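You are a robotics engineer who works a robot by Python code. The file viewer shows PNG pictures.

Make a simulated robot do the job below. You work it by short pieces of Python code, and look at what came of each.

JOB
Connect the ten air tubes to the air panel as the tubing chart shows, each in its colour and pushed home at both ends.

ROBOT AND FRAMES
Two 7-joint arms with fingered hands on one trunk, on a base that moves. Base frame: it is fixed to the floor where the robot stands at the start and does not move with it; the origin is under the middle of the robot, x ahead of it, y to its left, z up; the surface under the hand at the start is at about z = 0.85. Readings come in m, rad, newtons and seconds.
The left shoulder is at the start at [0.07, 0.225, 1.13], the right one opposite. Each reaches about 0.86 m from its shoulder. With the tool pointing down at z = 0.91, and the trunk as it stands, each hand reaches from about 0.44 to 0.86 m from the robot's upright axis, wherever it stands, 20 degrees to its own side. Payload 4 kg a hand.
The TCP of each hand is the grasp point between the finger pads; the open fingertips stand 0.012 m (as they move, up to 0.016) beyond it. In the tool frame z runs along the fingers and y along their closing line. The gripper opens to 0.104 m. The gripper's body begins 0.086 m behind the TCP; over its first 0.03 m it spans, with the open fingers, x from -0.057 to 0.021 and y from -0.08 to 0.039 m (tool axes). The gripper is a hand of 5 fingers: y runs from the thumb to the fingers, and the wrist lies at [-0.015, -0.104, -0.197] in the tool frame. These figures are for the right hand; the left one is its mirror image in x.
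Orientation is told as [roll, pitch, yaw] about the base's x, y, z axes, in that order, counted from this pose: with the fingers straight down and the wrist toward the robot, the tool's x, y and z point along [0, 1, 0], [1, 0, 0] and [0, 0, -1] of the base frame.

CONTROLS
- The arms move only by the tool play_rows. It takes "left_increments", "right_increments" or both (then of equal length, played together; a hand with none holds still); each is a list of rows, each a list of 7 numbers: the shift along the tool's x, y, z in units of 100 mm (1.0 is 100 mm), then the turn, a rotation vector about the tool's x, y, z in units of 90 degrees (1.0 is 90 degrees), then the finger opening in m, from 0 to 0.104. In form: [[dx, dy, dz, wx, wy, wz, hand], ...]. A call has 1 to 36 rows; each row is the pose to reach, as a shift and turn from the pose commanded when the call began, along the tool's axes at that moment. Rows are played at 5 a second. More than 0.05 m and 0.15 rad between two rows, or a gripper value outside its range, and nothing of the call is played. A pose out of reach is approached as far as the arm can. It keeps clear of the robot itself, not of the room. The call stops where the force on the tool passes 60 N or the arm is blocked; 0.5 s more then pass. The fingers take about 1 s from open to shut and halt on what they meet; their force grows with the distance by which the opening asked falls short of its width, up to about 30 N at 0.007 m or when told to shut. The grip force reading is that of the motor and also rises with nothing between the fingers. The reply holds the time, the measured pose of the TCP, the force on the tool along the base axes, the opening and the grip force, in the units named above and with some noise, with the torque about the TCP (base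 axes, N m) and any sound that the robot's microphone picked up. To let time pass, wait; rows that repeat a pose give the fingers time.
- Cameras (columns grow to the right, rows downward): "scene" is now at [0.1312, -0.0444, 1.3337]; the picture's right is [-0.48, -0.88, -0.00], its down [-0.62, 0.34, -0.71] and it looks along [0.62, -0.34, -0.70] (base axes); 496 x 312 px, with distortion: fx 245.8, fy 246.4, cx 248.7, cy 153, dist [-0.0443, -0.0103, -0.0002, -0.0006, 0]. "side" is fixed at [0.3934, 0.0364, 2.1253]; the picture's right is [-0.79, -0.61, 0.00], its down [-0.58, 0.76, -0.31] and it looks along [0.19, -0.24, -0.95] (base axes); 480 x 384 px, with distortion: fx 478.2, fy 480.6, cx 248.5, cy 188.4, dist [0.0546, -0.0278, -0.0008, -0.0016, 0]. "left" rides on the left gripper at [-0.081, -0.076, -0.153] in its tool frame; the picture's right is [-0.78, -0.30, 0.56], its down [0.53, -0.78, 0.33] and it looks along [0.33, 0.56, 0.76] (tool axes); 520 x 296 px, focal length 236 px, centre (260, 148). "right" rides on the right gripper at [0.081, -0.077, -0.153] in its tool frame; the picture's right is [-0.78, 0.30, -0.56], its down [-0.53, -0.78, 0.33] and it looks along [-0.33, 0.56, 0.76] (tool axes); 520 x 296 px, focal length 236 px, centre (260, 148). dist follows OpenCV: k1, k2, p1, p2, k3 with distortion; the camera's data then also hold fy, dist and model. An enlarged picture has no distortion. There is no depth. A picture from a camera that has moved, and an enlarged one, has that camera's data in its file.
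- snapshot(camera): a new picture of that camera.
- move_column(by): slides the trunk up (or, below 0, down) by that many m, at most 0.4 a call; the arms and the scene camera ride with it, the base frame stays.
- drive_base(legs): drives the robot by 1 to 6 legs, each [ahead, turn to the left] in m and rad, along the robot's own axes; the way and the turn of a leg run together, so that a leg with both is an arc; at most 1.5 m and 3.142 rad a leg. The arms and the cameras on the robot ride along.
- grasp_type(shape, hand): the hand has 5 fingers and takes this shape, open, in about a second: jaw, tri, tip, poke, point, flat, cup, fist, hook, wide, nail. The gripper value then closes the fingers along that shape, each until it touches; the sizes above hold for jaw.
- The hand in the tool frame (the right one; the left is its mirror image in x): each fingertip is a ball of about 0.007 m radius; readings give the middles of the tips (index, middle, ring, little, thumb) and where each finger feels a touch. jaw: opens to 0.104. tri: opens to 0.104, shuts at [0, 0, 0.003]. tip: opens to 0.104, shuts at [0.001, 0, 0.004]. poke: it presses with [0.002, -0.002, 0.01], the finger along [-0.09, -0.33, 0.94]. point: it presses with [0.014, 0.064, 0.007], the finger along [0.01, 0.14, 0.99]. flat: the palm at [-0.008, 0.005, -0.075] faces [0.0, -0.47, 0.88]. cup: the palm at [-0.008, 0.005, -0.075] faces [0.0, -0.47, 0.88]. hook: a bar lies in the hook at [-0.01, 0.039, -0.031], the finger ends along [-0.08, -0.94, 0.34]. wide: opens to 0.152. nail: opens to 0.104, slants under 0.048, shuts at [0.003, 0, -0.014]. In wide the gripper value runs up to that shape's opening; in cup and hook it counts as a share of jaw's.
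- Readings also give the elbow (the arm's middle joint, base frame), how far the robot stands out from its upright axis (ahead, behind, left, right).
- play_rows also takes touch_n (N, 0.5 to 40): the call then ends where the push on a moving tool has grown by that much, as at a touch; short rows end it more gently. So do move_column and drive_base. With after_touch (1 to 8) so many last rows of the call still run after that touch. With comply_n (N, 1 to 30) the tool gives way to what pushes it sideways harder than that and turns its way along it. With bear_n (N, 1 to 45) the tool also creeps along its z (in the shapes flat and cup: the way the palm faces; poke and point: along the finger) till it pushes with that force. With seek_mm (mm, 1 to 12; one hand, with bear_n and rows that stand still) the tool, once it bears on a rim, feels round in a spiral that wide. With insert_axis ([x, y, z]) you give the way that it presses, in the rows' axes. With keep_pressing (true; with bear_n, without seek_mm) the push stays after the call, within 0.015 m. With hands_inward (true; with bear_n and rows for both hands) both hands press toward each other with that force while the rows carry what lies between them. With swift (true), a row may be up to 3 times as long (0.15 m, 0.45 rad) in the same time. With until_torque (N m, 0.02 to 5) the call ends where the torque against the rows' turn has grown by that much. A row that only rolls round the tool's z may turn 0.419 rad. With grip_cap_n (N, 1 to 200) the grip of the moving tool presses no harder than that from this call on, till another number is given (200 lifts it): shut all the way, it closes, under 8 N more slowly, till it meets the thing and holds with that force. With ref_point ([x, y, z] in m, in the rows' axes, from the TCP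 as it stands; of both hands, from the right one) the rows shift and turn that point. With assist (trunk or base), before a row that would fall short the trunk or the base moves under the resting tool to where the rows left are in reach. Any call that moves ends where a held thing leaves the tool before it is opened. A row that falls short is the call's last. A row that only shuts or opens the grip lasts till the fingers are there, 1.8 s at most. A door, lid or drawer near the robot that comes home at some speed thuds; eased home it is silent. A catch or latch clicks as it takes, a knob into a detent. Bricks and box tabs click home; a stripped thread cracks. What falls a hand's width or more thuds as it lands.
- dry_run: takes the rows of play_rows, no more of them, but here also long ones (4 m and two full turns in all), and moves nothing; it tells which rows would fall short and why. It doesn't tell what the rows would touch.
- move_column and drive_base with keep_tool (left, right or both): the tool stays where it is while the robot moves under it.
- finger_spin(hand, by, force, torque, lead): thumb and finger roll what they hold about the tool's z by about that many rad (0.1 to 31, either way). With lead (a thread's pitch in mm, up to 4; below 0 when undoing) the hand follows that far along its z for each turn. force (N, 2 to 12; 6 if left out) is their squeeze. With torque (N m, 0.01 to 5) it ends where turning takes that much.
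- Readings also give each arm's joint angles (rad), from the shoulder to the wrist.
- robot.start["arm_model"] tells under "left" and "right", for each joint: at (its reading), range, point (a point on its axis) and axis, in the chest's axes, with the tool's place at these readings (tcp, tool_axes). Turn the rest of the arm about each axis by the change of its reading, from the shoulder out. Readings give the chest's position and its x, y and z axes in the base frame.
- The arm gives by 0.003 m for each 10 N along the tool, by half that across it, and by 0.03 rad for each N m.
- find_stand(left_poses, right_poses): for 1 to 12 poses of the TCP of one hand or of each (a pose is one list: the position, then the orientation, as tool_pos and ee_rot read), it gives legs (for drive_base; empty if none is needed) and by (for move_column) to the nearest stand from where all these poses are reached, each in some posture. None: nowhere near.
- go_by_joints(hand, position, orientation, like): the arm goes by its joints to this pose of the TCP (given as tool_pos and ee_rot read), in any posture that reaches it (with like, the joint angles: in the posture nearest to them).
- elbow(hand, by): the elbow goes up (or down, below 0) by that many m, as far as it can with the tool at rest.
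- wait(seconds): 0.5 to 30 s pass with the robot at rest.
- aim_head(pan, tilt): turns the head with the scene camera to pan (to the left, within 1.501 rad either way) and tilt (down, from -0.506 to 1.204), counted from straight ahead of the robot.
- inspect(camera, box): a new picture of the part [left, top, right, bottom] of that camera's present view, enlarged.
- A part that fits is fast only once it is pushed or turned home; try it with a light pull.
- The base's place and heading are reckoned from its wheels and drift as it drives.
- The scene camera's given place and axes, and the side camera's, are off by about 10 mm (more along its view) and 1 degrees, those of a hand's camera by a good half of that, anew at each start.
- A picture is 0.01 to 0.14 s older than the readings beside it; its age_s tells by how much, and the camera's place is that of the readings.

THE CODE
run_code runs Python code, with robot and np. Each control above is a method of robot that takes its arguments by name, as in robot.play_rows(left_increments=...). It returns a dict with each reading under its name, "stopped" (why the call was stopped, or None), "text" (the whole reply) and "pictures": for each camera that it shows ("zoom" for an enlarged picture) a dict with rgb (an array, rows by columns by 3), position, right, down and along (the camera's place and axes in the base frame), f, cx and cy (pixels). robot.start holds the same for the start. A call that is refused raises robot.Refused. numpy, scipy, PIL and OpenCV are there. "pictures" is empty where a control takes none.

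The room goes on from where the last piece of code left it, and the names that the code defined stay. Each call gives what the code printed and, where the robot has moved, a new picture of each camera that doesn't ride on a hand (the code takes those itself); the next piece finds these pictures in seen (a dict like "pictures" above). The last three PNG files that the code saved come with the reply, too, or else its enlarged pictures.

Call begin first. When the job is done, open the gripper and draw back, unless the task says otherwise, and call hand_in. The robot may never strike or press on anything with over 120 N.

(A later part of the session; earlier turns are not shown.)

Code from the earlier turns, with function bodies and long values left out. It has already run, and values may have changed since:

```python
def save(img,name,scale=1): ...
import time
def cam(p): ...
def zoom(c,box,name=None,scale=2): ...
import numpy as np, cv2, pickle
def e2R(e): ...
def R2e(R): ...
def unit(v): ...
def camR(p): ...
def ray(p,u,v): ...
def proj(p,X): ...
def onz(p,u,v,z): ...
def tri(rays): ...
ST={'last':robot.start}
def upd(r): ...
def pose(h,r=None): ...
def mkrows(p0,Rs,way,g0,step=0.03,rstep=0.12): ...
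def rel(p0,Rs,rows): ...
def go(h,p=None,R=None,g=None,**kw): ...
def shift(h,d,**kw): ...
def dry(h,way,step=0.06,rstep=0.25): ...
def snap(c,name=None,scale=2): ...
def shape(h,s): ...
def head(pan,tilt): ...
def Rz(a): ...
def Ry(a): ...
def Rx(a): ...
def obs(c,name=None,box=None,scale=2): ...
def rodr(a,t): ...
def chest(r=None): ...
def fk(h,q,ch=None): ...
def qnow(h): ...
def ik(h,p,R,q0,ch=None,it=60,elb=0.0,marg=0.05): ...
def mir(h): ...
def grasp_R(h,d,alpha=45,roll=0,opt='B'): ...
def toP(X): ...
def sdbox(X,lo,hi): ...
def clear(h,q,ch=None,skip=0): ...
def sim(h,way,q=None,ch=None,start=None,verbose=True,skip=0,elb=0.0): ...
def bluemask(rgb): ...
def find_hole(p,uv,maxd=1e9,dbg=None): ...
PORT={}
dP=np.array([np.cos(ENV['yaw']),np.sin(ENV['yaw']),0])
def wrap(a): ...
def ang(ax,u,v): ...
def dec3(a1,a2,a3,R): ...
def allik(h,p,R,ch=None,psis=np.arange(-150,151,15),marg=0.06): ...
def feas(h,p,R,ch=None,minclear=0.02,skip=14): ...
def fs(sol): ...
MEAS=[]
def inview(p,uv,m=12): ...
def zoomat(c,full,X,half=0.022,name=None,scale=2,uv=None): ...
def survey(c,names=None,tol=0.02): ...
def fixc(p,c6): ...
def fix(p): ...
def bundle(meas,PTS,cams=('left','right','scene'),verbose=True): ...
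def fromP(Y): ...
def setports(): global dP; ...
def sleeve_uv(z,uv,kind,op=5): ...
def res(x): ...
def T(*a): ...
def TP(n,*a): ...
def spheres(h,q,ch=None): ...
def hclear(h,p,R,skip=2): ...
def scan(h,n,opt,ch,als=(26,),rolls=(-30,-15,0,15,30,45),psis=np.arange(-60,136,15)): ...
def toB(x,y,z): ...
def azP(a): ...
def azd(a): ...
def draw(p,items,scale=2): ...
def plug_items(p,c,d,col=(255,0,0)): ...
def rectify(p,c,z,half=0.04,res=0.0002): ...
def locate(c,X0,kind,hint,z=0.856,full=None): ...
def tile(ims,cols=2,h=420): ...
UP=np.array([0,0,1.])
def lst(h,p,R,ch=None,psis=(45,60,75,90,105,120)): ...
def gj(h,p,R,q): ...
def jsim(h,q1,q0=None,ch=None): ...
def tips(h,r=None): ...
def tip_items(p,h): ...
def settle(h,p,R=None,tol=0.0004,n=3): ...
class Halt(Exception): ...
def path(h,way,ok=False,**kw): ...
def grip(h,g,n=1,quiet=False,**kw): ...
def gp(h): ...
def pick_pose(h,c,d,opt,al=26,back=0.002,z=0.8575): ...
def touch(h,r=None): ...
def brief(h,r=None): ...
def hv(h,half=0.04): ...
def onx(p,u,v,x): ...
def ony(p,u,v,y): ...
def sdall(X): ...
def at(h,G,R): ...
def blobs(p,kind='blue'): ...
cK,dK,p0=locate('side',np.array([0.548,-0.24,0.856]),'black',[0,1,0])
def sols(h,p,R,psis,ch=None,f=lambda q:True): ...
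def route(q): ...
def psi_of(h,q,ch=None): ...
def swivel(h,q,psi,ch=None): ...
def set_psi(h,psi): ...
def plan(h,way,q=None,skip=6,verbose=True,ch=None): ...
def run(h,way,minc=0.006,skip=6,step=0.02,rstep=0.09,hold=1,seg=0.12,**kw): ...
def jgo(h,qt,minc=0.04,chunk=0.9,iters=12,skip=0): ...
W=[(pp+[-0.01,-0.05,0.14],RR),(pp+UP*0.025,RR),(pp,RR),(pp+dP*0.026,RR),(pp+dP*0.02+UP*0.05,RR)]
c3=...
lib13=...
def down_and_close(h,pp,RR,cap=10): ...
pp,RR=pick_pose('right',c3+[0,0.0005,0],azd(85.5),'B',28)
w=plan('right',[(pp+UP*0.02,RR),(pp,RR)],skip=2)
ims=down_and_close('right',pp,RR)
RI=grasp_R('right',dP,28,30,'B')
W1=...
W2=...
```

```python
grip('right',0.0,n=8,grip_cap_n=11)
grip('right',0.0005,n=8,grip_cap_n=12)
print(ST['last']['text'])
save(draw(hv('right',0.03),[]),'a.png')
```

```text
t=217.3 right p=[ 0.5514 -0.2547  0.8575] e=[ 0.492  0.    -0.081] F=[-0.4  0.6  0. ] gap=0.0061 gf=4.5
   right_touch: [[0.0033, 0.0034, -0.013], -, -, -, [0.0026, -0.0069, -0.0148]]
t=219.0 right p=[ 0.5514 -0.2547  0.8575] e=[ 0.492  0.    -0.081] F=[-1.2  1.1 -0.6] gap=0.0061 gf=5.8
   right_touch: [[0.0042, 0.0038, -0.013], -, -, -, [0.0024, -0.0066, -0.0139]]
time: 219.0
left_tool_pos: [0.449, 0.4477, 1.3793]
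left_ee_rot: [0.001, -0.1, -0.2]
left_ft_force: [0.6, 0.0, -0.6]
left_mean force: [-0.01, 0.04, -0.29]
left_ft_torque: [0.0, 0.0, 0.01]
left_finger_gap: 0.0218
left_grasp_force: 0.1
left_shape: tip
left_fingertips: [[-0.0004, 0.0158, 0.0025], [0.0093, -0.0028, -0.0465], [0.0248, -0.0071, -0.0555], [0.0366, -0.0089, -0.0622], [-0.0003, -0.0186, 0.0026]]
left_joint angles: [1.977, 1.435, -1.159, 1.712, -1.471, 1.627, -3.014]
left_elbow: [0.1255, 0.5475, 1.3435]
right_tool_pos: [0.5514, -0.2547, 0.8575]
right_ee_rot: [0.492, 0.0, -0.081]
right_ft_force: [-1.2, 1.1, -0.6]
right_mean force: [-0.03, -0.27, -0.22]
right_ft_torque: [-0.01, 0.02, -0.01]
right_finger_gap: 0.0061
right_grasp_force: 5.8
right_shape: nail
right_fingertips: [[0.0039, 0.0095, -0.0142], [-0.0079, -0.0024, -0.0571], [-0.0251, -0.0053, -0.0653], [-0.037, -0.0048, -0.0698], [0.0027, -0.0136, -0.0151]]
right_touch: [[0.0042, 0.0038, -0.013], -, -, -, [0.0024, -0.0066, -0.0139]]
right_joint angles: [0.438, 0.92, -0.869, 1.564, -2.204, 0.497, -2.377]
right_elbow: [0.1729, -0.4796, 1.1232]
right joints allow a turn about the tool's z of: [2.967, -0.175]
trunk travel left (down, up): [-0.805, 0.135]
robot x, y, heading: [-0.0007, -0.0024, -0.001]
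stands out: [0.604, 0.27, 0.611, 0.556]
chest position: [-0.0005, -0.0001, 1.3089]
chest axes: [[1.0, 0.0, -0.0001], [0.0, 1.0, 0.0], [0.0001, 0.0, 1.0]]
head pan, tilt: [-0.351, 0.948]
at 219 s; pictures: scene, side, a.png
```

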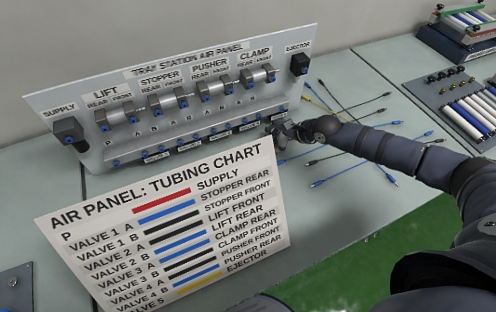

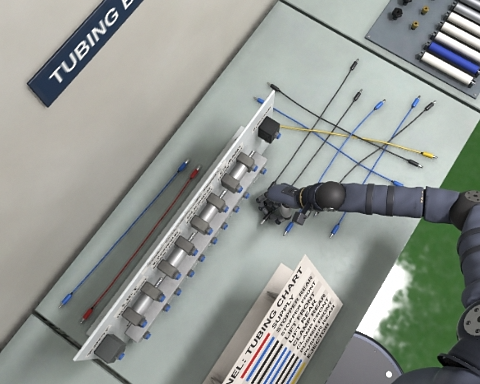

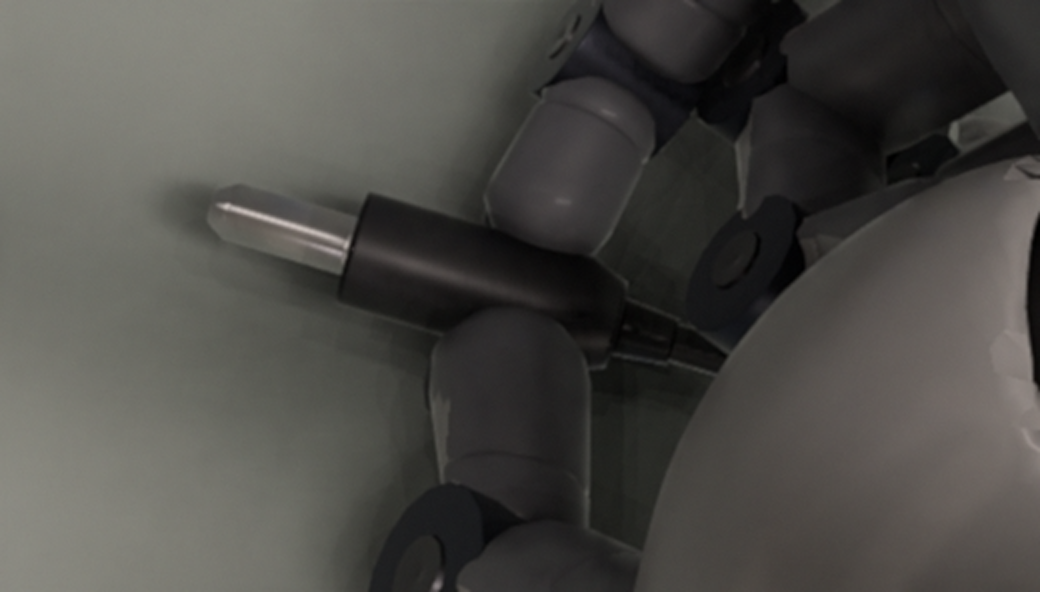

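```python
run('right',W1,skip=2)
p,R=pose('right'); G=p+R@gp('right')
zh=hv('right',0.03); zs=fix(zoomat('side',fix(obs('side')),G,0.04)); zc=fix(zoomat('scene',fix(obs('scene')),G,0.04))
c=G+dP*0.004
save(tile([draw(z,plug_items(z,c,dP)) for z in(zh,zs,zc)],2,560),'a.png')
```

```text
psi 87 [ 0.688  1.087 -1.239  1.702 -2.328  0.401 -2.035]
   psi 71 [ 1.475  1.009 -2.066  1.906 -2.546  0.78  -0.871]
   psi 60 [ 1.682  0.71  -2.3    1.782 -2.171  0.916  0.031]
t=229.6 right p=[ 0.5742 -0.2245  0.9365] e=[ 0.495  0.523 -1.499] F=[-0.6 -0.1  0.1] gap=0.0055 gf=5.6
   right_touch: [[0.0017, 0.0038, -0.0118], -, -, -, [0.003, -0.0069, -0.0117]]
   q [ 1.682  0.71  -2.3    1.782 -2.171  0.916  0.031] psi 60 (0.035, 'lports', 2)
at 230 s; pictures: scene, side, a.png
```

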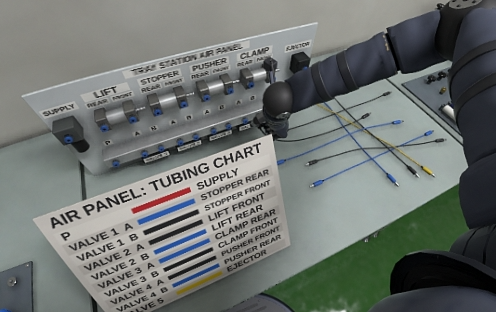

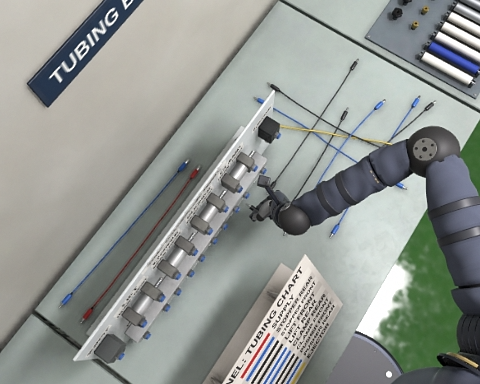

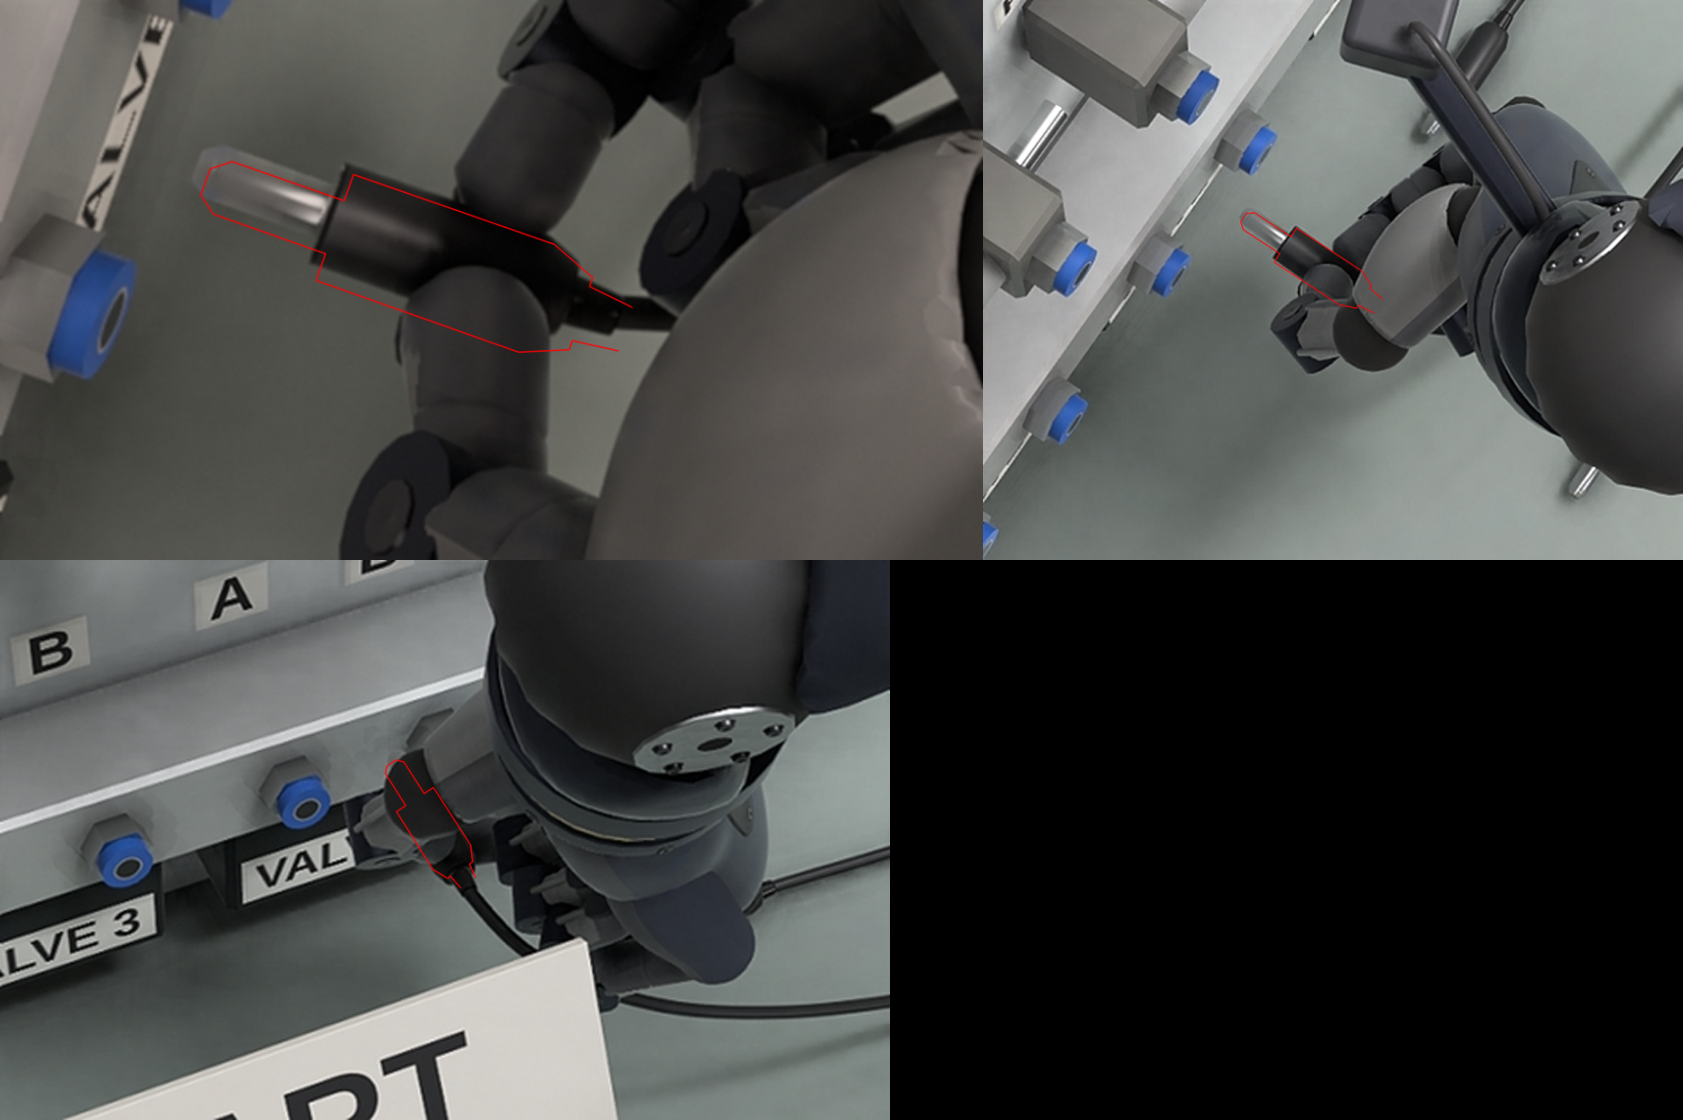

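```python
fl=fix(obs('left')); pl,Rl=pose('left'); CAMT={'left':(Rl.T@(fl['position']-pl),Rl.T@camR(fl))}
fr=fix(obs('right')); pr,Rr=pose('right'); CAMT['right']=(Rr.T@(fr['position']-pr),Rr.T@camR(fr)); print(CAMT)
def look_pose(h,C,Tg,roll,off=(30,0)):
    tc,Rc=CAMT[h]; v=Rc@unit([np.tan(np.radians(off[0]))*-mir(h),np.tan(np.radians(off[1])),1]); w=unit(np.asarray(Tg)-C)
    a=unit(np.array([0,-1.,0])-v*(-v[1])); b=rodr(w,np.radians(roll))@unit(UP-w*w[2])
    R=np.array([w,b,np.cross(w,b)]).T@np.array([v,a,np.cross(v,a)]); return np.asarray(C)-R@tc,R
C=toB(-0.075,0.50,1.08); Tg=toB(-0.01,0.05,0.93)
for ro in range(-180,180,30):
    p,R=look_pose('left',C,Tg,ro); e,c,q=sim('left',[(p,R)],verbose=False)[0]
    print(ro,toP(p)[0].round(3),hclear('left',p,R,0),'| sim',round(e,3),c,q.round(2))
```

```text
{'left': (array([-0.0902, -0.0822, -0.1631]), array([[-0.7727,  0.5398,  0.3339],
       [-0.3087, -0.7792,  0.5455],
       [ 0.5546,  0.3185,  0.7688]])), 'right': (array([ 0.0803, -0.0712, -0.1532]), array([[-0.7797, -0.5333, -0.3281],
       [ 0.3046, -0.7809,  0.5454],
       [-0.5471,  0.3253,  0.7713]]))}
-180 [0.055 0.345 1.054] (-0.005, 'plate', 2) | sim 0.637 (0.021, 'plate', 1) [ 1.04  0.4   0.23  0.27 -1.56  1.73 -2.95]
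-150 [0.029 0.326 1.101] (0.01, 'plate', 14) | sim 0.753 (0.009, 'plate', 9) [ 1.21  0.38  0.18  0.16 -1.62  1.85 -2.95]
-120 [-0.019  0.31   1.128] (0.036, 'upper', 3) | sim 0.881 (0.008, 'plate', 13) [ 1.28  0.33  0.16  0.2  -1.62  1.96 -2.95]
-90 [-0.076  0.302  1.127] (0.059, 'chart', 6) | sim 0.929 (0.059, 'chart', 6) [ 1.95  1.02 -2.51  1.54  0.2   1.26 -0.52]
-60 [-0.126  0.304  1.1  ] (0.016, 'chart', 14) | sim 0.907 (0.016, 'chart', 14) [ 1.96  1.18 -2.48  1.75 -0.12  1.09 -0.9 ]
-30 [-0.156  0.315  1.053] (0.022, 'chart', 14) | sim 0.0 (0.022, 'chart', 14) [ 1.27  1.37 -1.73  1.84 -0.59  0.99 -1.15]
0 [-0.158  0.333  0.999] (0.07, 'chart', 13) | sim 0.0 (0.059, 'chart', 3) [ 1.2   1.37 -1.81  1.79 -0.61  0.78 -1.77]
30 [-0.132  0.352  0.952] (0.059, 'table', 4) | sim 0.0 (0.059, 'table', 4) [ 1.09  1.29 -1.8   1.63 -0.41  0.64 -2.51]
60 [-0.084  0.368  0.925] (0.033, 'table', 14) | sim 0.01 (0.033, 'table', 14) [ 0.5   1.11 -1.01  1.37 -0.62  0.74 -2.95]
90 [-0.028  0.376  0.925] (0.046, 'table', 14) | sim 0.103 (0.041, 'table', 14) [ 0.33  0.47  0.16  1.07 -1.56  1.35 -2.95]
120 [0.023 0.374 0.953] (0.028, 'plate', 2) | sim 0.317 (0.021, 'stand2', 21) [ 0.67  0.43  0.2   0.59 -1.57  1.46 -2.95]
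150 [0.053 0.363 1.   ] (0.011, 'plate', 2) | sim 0.483 (0.013, 'stand2', 21) [ 0.94  0.43  0.21  0.25 -1.56  1.58 -2.95]
at 230 s; pictures: none, as the robot has not moved
```

```python
C=toB(-0.07,0.53,1.07)
pL,RL=look_pose('left',C,Tg,10)
WL=[(pL+[-0.02,0.03,0.2],RL),(pL,RL)]
w=plan('left',WL,skip=0)
if w[0]>0.03 and w[1]<0.003:
    run('left',WL,skip=0,step=0.04,rstep=0.14,seg=0.2); brief('right')
    f=fix(obs('left','b.png')); zl=fix(zoomat('left',f,G,0.04)); zh=hv('right',0.03)
    save(tile([draw(z,plug_items(z,c,dP)) for z in(zh,zl)],2,560),'a.png')
```

```text
err 0.0000 (0.092, 'chart', 2) [ 1.54  1.65 -1.64  1.88 -0.65  1.19 -1.63] psi 86
  err 0.0000 (0.073, 'chart', 1) [ 1.21  1.34 -1.9   1.64 -0.43  0.82 -2.17] psi 63
t=237.1 left p=[0.4273 0.2773 0.9758] e=[-1.696  1.397 -0.087] F=[0.1 0.2 0.1] gap=0.0218 gf=0.1
   q [ 1.093  1.335 -1.777  1.62  -0.457  0.833 -2.162] psi 65 (0.074, 'table', 4)
t=237.1 right p=[ 0.5739 -0.2248  0.9366] e=[ 0.495  0.522 -1.499] F=[ 0.5 -0.4  1.3] gap=0.0043 gf=5.8
   right_touch: [[0.0014, 0.003, -0.0108], -, -, -, [0.0039, -0.0069, -0.0099]]
Traceback (most recent call last):
  File "code52", line 9, in <module>
    save(tile([draw(z,plug_items(z,c,dP)) for z in(zh,zl)],2,560),'a.png')
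                      ~~~~~~~~~~^^^^^^^^
numpy._core._exceptions._UFuncNoLoopError: ufunc 'subtract' did not contain a loop with signature matching types (dtype('<U32'), dtype('float64')) -> None
at 237 s; pictures: scene, side, b.png
```

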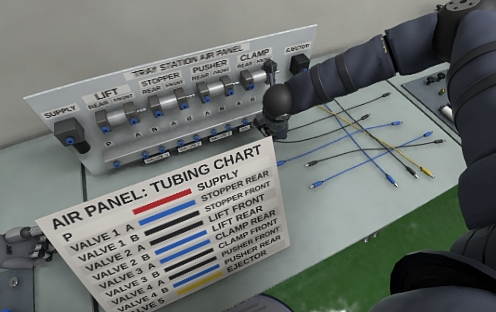

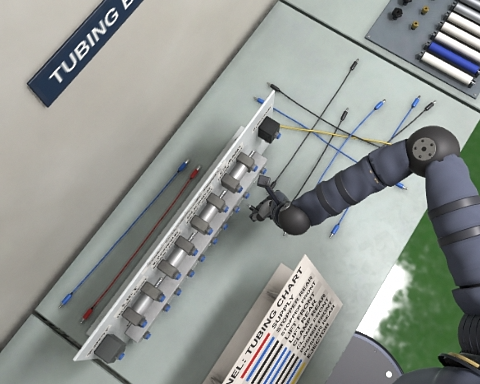

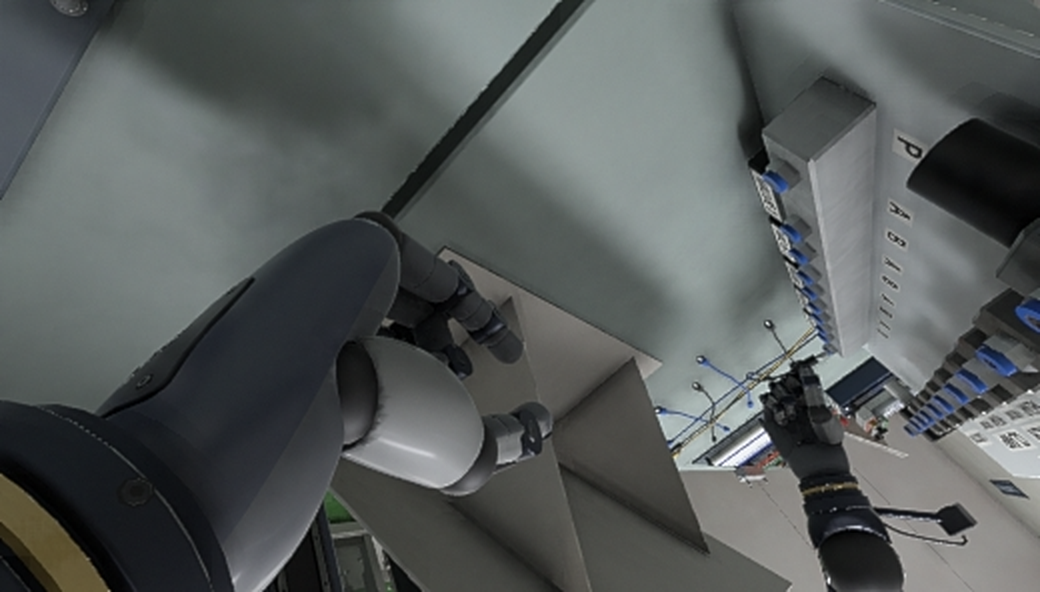

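```python
cc=G+dP*0.004
def upright(p,items=(),scale=2):
    im=draw(p,list(items),scale); R=camR(p); a=np.degrees(np.arctan2(UP@R[:,0],-(UP@R[:,1])))
    H,W=im.shape[:2]; M=cv2.getRotationMatrix2D((W/2,H/2),a,1.0); return cv2.warpAffine(im,M,(W,H))
save(tile([draw(zh,plug_items(zh,cc,dP)),upright(zl,plug_items(zl,cc,dP))],2,560),'a.png')
Rd=grasp_R('right',azP(40),28,5,'B')
run('right',[at('right',toB(-0.075,-0.16,0.90),Rd),at('right',toB(-0.08,-0.16,0.864),Rd)],skip=15,step=0.03,rstep=0.13)
save(draw(hv('right',0.03),[]),'b.png')
```

```text
Traceback (most recent call last):
  File "code53", line 8, in <module>
    run('right',[at('right',toB(-0.075,-0.16,0.90),Rd),at('right',toB(-0.08,-0.16,0.864),Rd)],skip=15,step=0.03,rstep=0.13)
    ~~~^^^^^^^^^^^^^^^^^^^^^^^^^^^^^^^^^^^^^^^^^^^^^^^^^^^^^^^^^^^^^^^^^^^^^^^^^^^^^^^^^^^^^^^^^^^^^^^^^^^^^^^^^^^^^^^^^^^^
Halt: model: err 0.0177 clearance (0.025, 'chart', 21) q [ 1.48  0.8  -2.32  1.85 -2.81  0.94 -0.31]
at 238 s; pictures: scene, side, a.png
```

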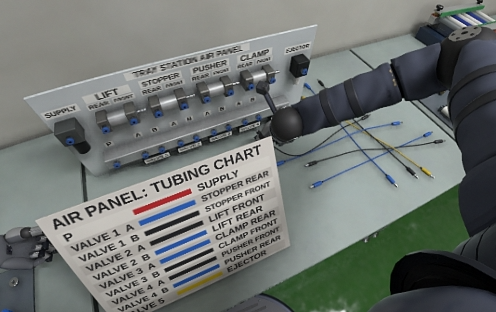

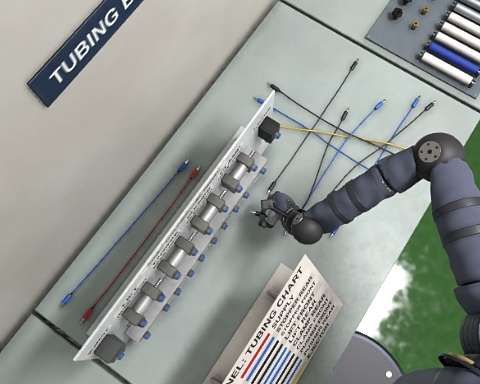

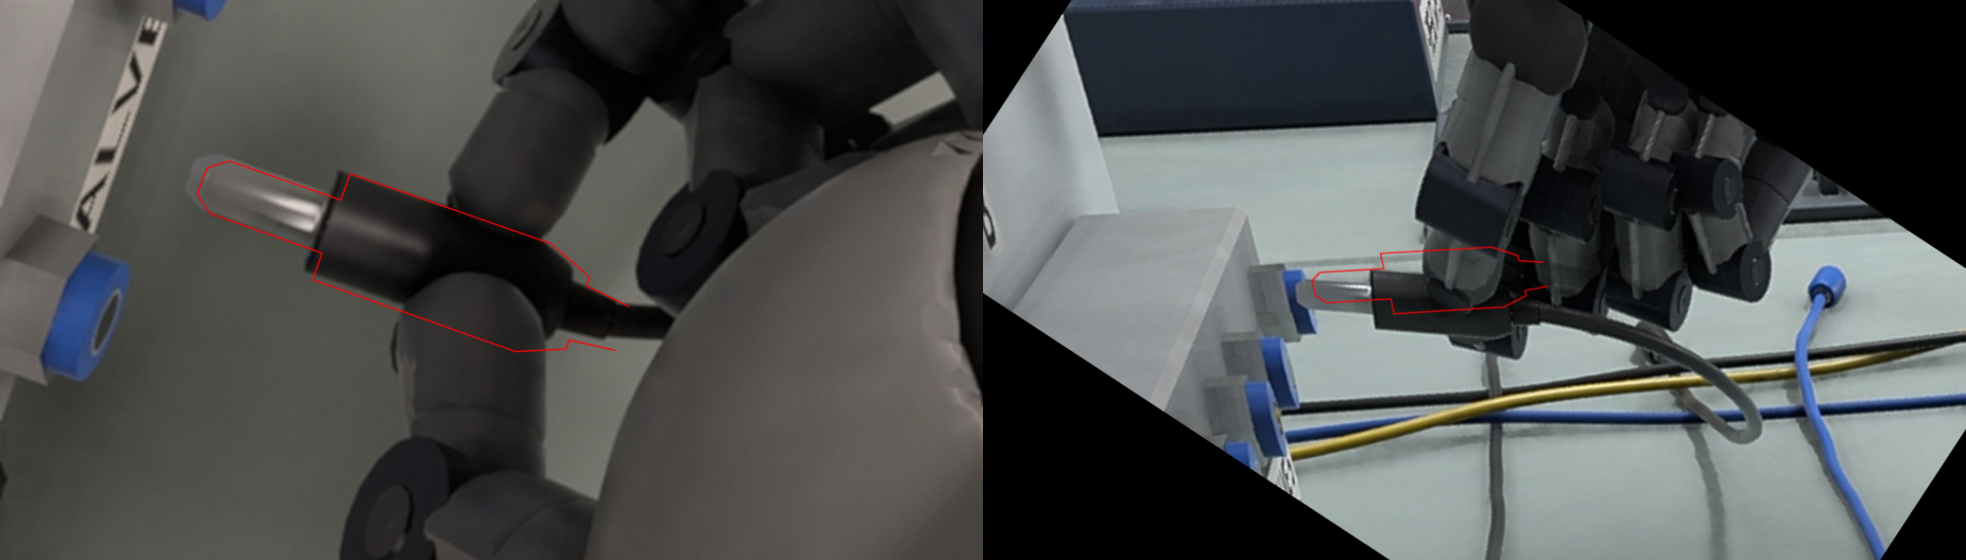

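```python
brief('right'); print(qnow('right'))
Rd=grasp_R('right',azP(65),28,5,'B')
W=[at('right',toB(-0.075,-0.165,0.92),Rd),85,at('right',toB(-0.08,-0.165,0.866),Rd)]
w=plan('right',W,skip=15)
if w[1]<0.003 and w[0]>0.006:
    run('right',W,skip=15,step=0.03,rstep=0.13)
save(draw(hv('right',0.03),[]),'b.png')
```

```text
t=238.4 right p=[ 0.5586 -0.234   0.9104] e=[ 0.534  0.308 -1.141] F=[-0.1 -0.2 -0.6] gap=0.004 gf=5.5
   right_touch: [[0.002, 0.0032, -0.0113], -, -, -, [0.0045, -0.0074, -0.0111]]
[ 1.506  0.792 -2.208  1.822 -2.538  0.974 -0.19 ]
  err 0.0053 (0.031, 'chart', 21) [ 1.42  1.01 -2.14  1.81 -2.81  0.53 -0.91] psi 65
  err 0.0000 (0.063, 'lports', 16) [ 0.91  1.07 -1.47  1.81 -2.63  0.65 -1.38] psi 85
  err 0.0000 (0.039, 'table', 15) [ 0.8   1.   -1.47  1.69 -2.77  0.56 -1.3 ] psi 84
at 238 s; pictures: b.png
```

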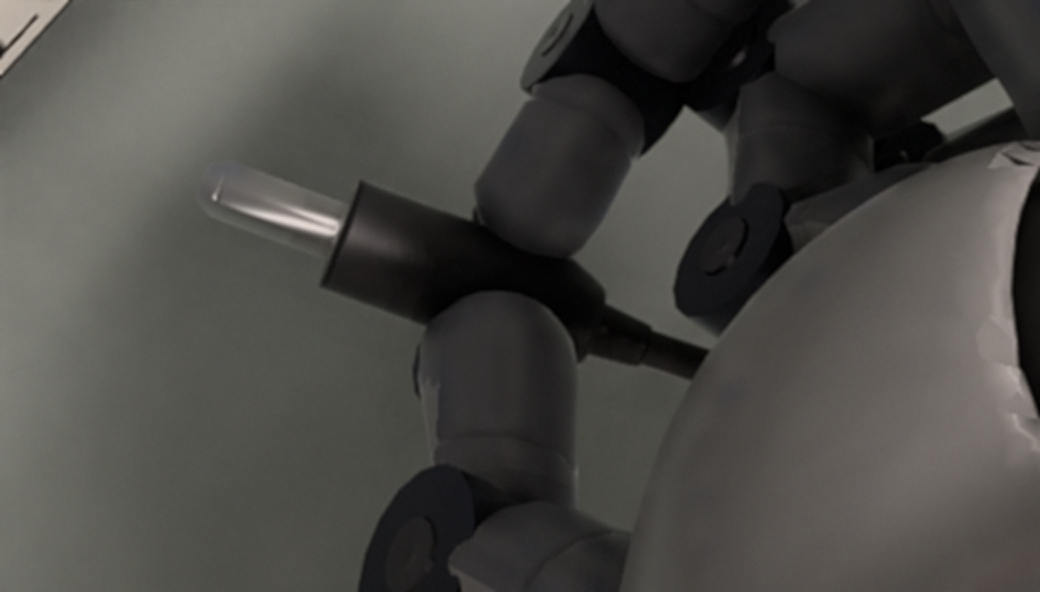

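```python
Rd=grasp_R('right',azP(35),28,18,'B')
W=[80,at('right',toB(-0.065,-0.18,0.885),Rd)]
w=plan('right',W,skip=2)
run('right',W,skip=2,step=0.03,rstep=0.13)
ims=[]
for i in range(3):
    p,R=pose('right'); G=p+R@gp('right'); d=R@[np.cos(np.radians(28)),0,np.sin(np.radians(28))]
    zl=fix(zoomat('left',fix(obs('left')),G,0.04)); zh=hv('right',0.03)
    ims+=[draw(zh,plug_items(zh,G+d*0.004,d)),upright(zl,plug_items(zl,G+d*0.004,d))]
    if i<2: upd(robot.wait(seconds=15)); brief('right')
save(tile(ims,2,420),'a.png')
```

```text
err 0.0000 (0.024, 'chart', 21) [ 1.23  0.88 -1.82  1.82 -2.59  1.09 -0.4 ] psi 80
  err 0.0000 (0.021, 'table', 2) [ 1.22  0.94 -1.91  1.71 -2.56  0.8  -0.69] psi 73
   psi 80 [ 1.236  0.88  -1.834  1.822 -2.581  1.094 -0.398]
t=240.6 right p=[ 0.5518 -0.2591  0.8715] e=[ 0.489  0.311 -0.891] F=[ 0.4  0.6 -0.9] gap=0.004 gf=4.9
   right_touch: [[0.0019, 0.0032, -0.0097], -, -, -, [0.0029, -0.0076, -0.0115]]
   q [ 1.218  0.937 -1.909  1.712 -2.566  0.796 -0.689] psi 73 (0.02, 'table', 2)
t=255.7 right p=[ 0.551  -0.2583  0.872 ] e=[ 0.49   0.31  -0.894] F=[ 0.9 -0.1 -0.3] gap=0.0039 gf=5.8
   right_touch: [[0.0022, 0.0031, -0.01], -, -, -, [0.002, -0.0069, -0.0109]]
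t=270.7 right p=[ 0.551  -0.2583  0.872 ] e=[ 0.49   0.31  -0.894] F=[-0.6  0.4 -0.3] gap=0.004 gf=4.7
   right_touch: [[0.0007, 0.003, -0.0101], -, -, -, [0.0021, -0.0065, -0.011]]
at 271 s; pictures: scene, side, a.png
```

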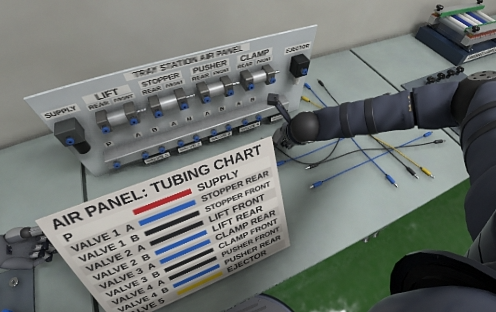

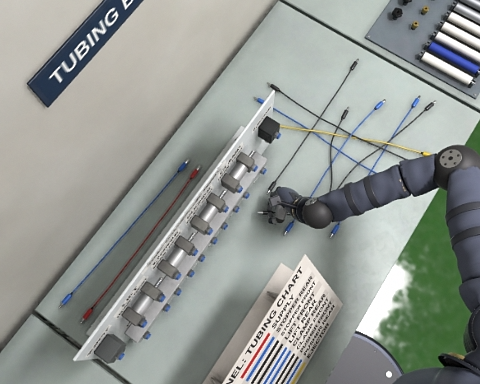

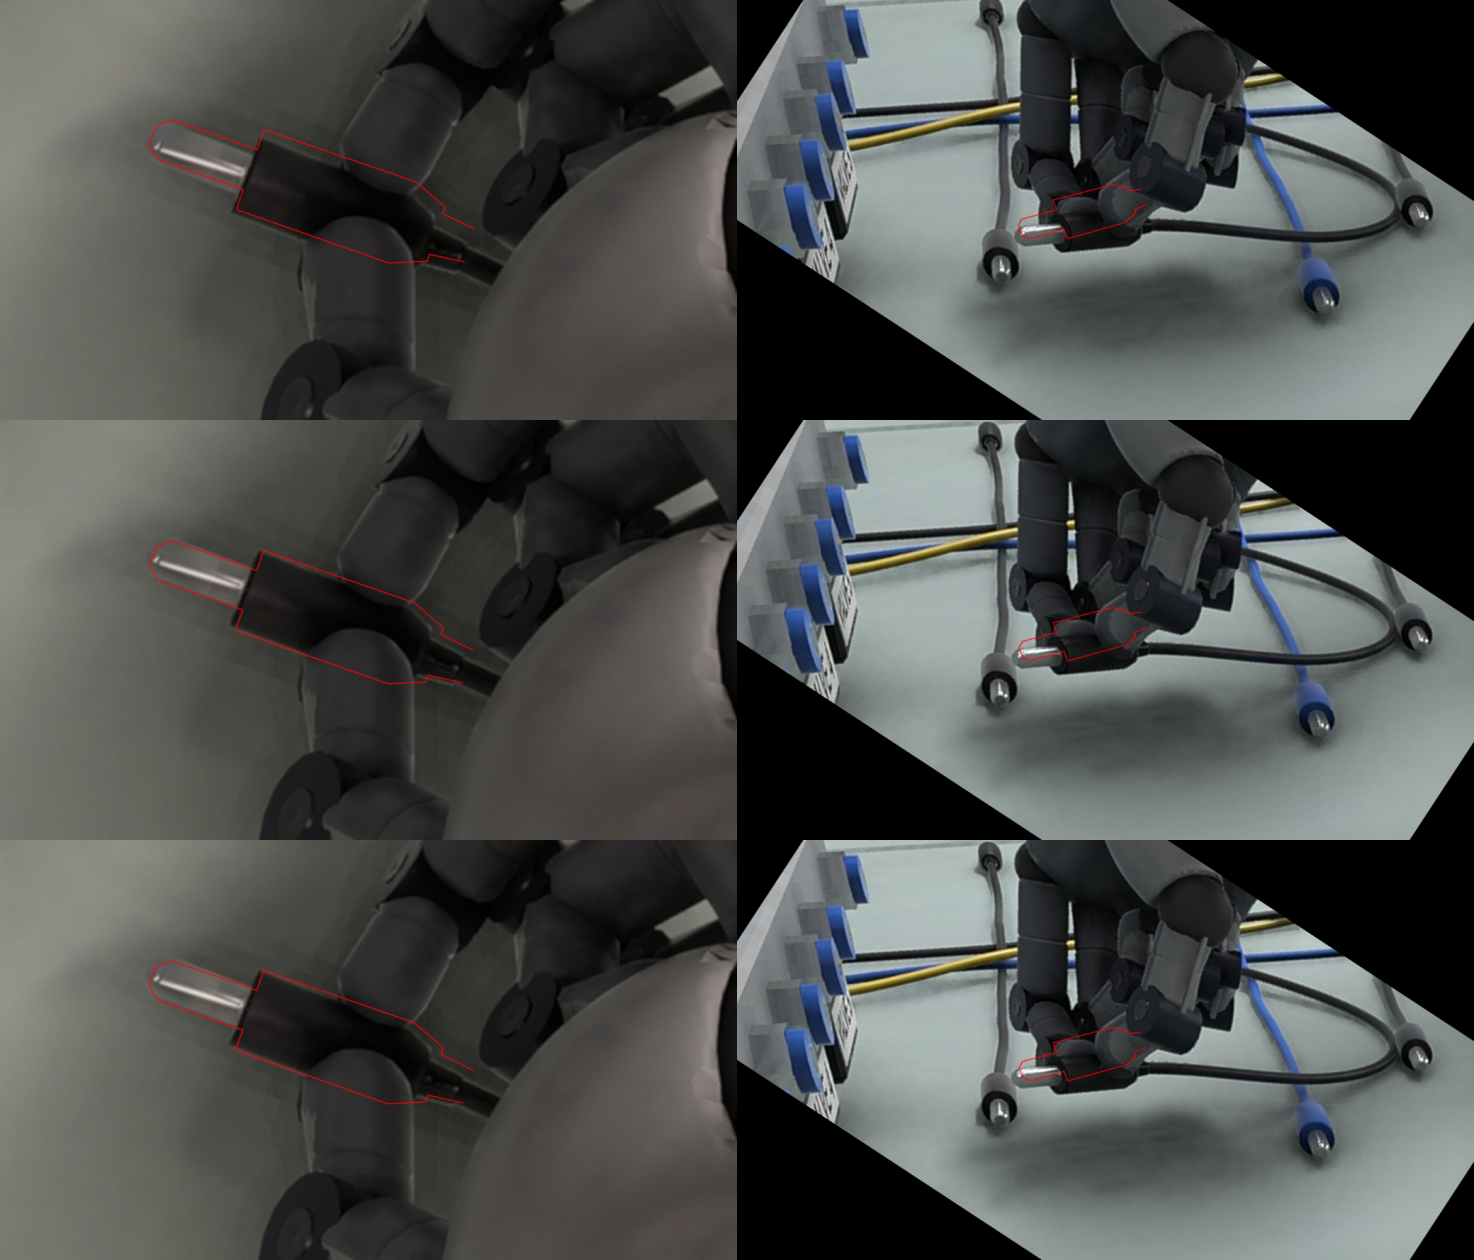

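```python
dia=[m['ax'].max()/m['p']['f']*((PORT[m['n']]-fix(m['p'])['position'])@m['p']['along']) for m in MEAS if m['cam']=='scene']; print('hole+ring dia',np.median(dia))
lib14=r'''
from scipy.ndimage import map_coordinates
from scipy.optimize import minimize
RS=0.0055
PROF=[(0.029,0.0),(0.029,0.0013),(0.0265,0.003),(0.014,0.003),(0.014,RS),(-0.009,RS),(-0.014,0.004),(-0.014,0.003),(-0.019,0.0024)]
def samp(I,uv):
    uv=uv.astype(np.float32).reshape(1,-1,2); return cv2.remap(I,uv[...,0],uv[...,1],cv2.INTER_LINEAR,borderMode=cv2.BORDER_REPLICATE)[0]
def fproj(p,X):
    if '_R' not in p: p['_R']=camR(p)
    c=(X-p['position'])@p['_R']; return np.c_[p['f']*c[:,0]/c[:,2]+p['cx'],p['f']*c[:,1]/c[:,2]+p['cy']]
SEG=[((.0265,.003),(.0205,.003),1),((.0205,.003),(.0155,.003),1),((.029,.0013),(.0265,.003),.7),((.0135,RS),(.009,RS),1.2),((.009,RS),(.004,RS),1),((.004,RS),(-.008,RS),.5),((-.009,RS),(-.0135,.0041),.5),((-.0145,.003),(-.019,.0024),.5)]
def edges(p,c,d):
    v=unit(c+d*0.015-p['position']); n=unit(np.cross(d,v)); m=np.cross(n,d); t=np.linspace(0,1,6)[:,None]; P=[];N=[];W=[]
    for (s0,r0),(s1,r1),w in SEG:
        k=unit(np.array([-(r0-r1),s0-s1]))
        for sg in(1,-1):
            P.append(c+d*(s0+(s1-s0)*t)+n*sg*(r0+(r1-r0)*t)); N.append(np.tile(d*k[0]+n*sg*k[1],(6,1))); W.append(w)
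    e=unit(d-v*(v@d)); sg2=np.sign(m@e+1e-9)
    for sg in(1,-1):
        a=(0.72+0.26*t); P.append(c+d*0.014+n*sg*RS*a+m*sg2*RS*np.sqrt(1-a*a)); N.append(np.tile(e,(6,1))); W.append(1.0)
    P.append(c+d*0.029+n*0.001*(2*t-1)+m*sg2*0.0008); N.append(np.tile(e,(6,1))); W.append(.7)
    return np.vstack(P),np.vstack(N),np.array(W)
def prep(p,sig_m,X):
    px=p['f']/((X-p['position'])@p['along']); g=np.log(p['rgb'].astype(np.float32)+25)
    return cv2.GaussianBlur(g,(0,0),max(0.5,sig_m*px)),max(sig_m*1.3,1.0/px)
def pscore(p,I,h,c,d):
    P,N,W=edges(p,c,d); a=samp(I,fproj(p,P+N*h))-samp(I,fproj(p,P-N*h))
    s=np.linalg.norm(a.reshape(-1,6,3).mean(1),axis=1); return (W*np.tanh(s/0.35)).sum()/W.sum()
def fit_plug(views,c0,d0,sp=0.003,sa=0.15,tries=6,seed=0):
    rng=np.random.default_rng(seed); a=unit(np.cross(d0,UP+0.01)); b=np.cross(d0,a)
    def un(x): d=unit(d0+(a*x[3]+b*x[4])*0.04); return c0+d0*0.012+x[:3]*0.001-d*0.012,d
    L={sg:[prep(p,sg,c0) for p in views] for sg in(0.0007,0.0002)}
    def f(x,sg):
        c,d=un(x); return -np.mean([pscore(p,I,h,c,d) for p,(I,h) in zip(views,L[sg])])+0.02*((x[:3]**2).sum()/(sp*1000)**2+(x[3:]**2).sum()/(sa/0.04)**2)
    X=np.vstack([np.zeros(5),rng.normal(size=(500,5))*np.r_[[sp*700]*3,[sa/0.04*0.7]*2]]); X=X[np.argsort([f(x,0.0007) for x in X])[:tries]]; out=[]
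    for x in X:
        for sg,st in((0.0007,1.0),(0.0002,0.35)):
            r=minimize(f,x,args=(sg,),method='Nelder-Mead',options=dict(initial_simplex=np.vstack([x,x+np.eye(5)*st]),xatol=0.03,fatol=5e-4,maxfev=220)); x=r.x
        out.append((r.fun,x))
    out.sort(key=lambda t:t[0]); c,d=un(out[0][1]); return c,d,[round(-o[0],3) for o in out]
RC,LC=0.0075,0.0055
def collar(p,X):
    th=np.linspace(0,2*np.pi,40,endpoint=False)[:,None]; ey=np.cross(UP,dP); ring=np.cos(th)*ey+np.sin(th)*UP
    return np.vstack([X+ring*(RC-0.0005),X+dP*0.0006+ring*RC,X+dP*LC+ring*RC]),X+ring*0.0037
def port_items(p,X,col=(0,255,0)):
    pts,hole=collar(p,X); i=cv2.convexHull(fproj(p,pts).astype(np.float32),returnPoints=False)[:,0]
    return [(pts[np.r_[i,i[0]]],col),(np.vstack([hole,hole[:1]]),col)]
def port_shift(p,names,rng_m=0.005):
    """image shift of the collars against the model; gives a corrected copy of the view"""
    B=cv2.GaussianBlur(np.clip(bluemask(p['rgb'])/0.55,0,1).astype(np.float32),(0,0),0.8); H,W=B.shape; M=np.zeros((H*4,W*4),np.uint8)
    for n in names:
        pts,hole=collar(p,PORT[n]); cv2.fillConvexPoly(M,np.round((cv2.convexHull(fproj(p,pts).astype(np.float32))+0.5)*4-0.5).astype(np.int32),255)
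    for n in names:
        if (PORT[n]-p['position'])@dP>0: cv2.fillPoly(M,[np.round((fproj(p,collar(p,PORT[n])[1])+0.5)*4-0.5).astype(np.int32)],0)
    M=cv2.resize(M,(W,H),interpolation=cv2.INTER_AREA).astype(np.float32)/255; px=p['f']/((PORT[names[0]]-p['position'])@p['along'])
    K=M-cv2.GaussianBlur(M,(0,0),max(1.5,0.001*px)); r=int(rng_m*px)
    S=cv2.matchTemplate(cv2.copyMakeBorder(B,r,r,r,r,cv2.BORDER_CONSTANT,value=0),K,cv2.TM_CCORR); j,i=np.unravel_index(S.argmax(),S.shape); sh=np.array([i-r,j-r],float)
    if 0<i<2*r and 0<j<2*r: sh+=[(S[j,i-1]-S[j,i+1])/(2*(S[j,i-1]-2*S[j,i]+S[j,i+1])),(S[j-1,i]-S[j+1,i])/(2*(S[j-1,i]-2*S[j,i]+S[j+1,i]))]
    q=dict(p); q['cx']+=sh[0]; q['cy']+=sh[1]; return q,sh/px*1000,float(S.max()/max((K*M).sum(),1e-6))
def dirP(d):
    e=np.cross(UP,dP); return np.degrees([np.arctan2(d@e,d@dP),np.arcsin(d[2])]).round(1)
'''
open('lib14.py','w').write(lib14); exec(lib14)
t0=time.time(); zs=fix(zoomat('side',fix(obs('side')),G,0.04))
zl2,s1,q1=port_shift(zl,['4B','4A','5']); zs2,s2,q2=port_shift(zs,['4B','5']); print(s1,q1,s2,q2)
cF,dF,sc_=fit_plug([zh,zl2,zs2],G+d*0.005-UP*0.003,unit(d+UP*0.1)); print(sc_,R.T@(cF-p),R.T@dF,time.time()-t0)
save(tile([draw(zh,plug_items(zh,cF,dF)),upright(zl2,plug_items(zl2,cF,dF)+sum([port_items(zl2,PORT[n]) for n in('4B','4A','5')],[])),draw(zs2,plug_items(zs2,cF,dF)+port_items(zs2,PORT['4B'])+port_items(zs2,PORT['5']))],2,580),'a.png')
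```

```text
hole+ring dia 0.008956081771436263
[-0.2042 -2.8518] 0.3967384994029999 [0.74 0.16] 0.48236963152885437
[np.float64(0.738), np.float64(0.729), np.float64(0.729), np.float64(0.728), np.float64(0.718), np.float64(0.698)] [ 0.0062 -0.0007 -0.0088] [ 0.9376 -0.0155  0.3474] 10.734222650527954
at 271 s; pictures: none, as the robot has not moved
```

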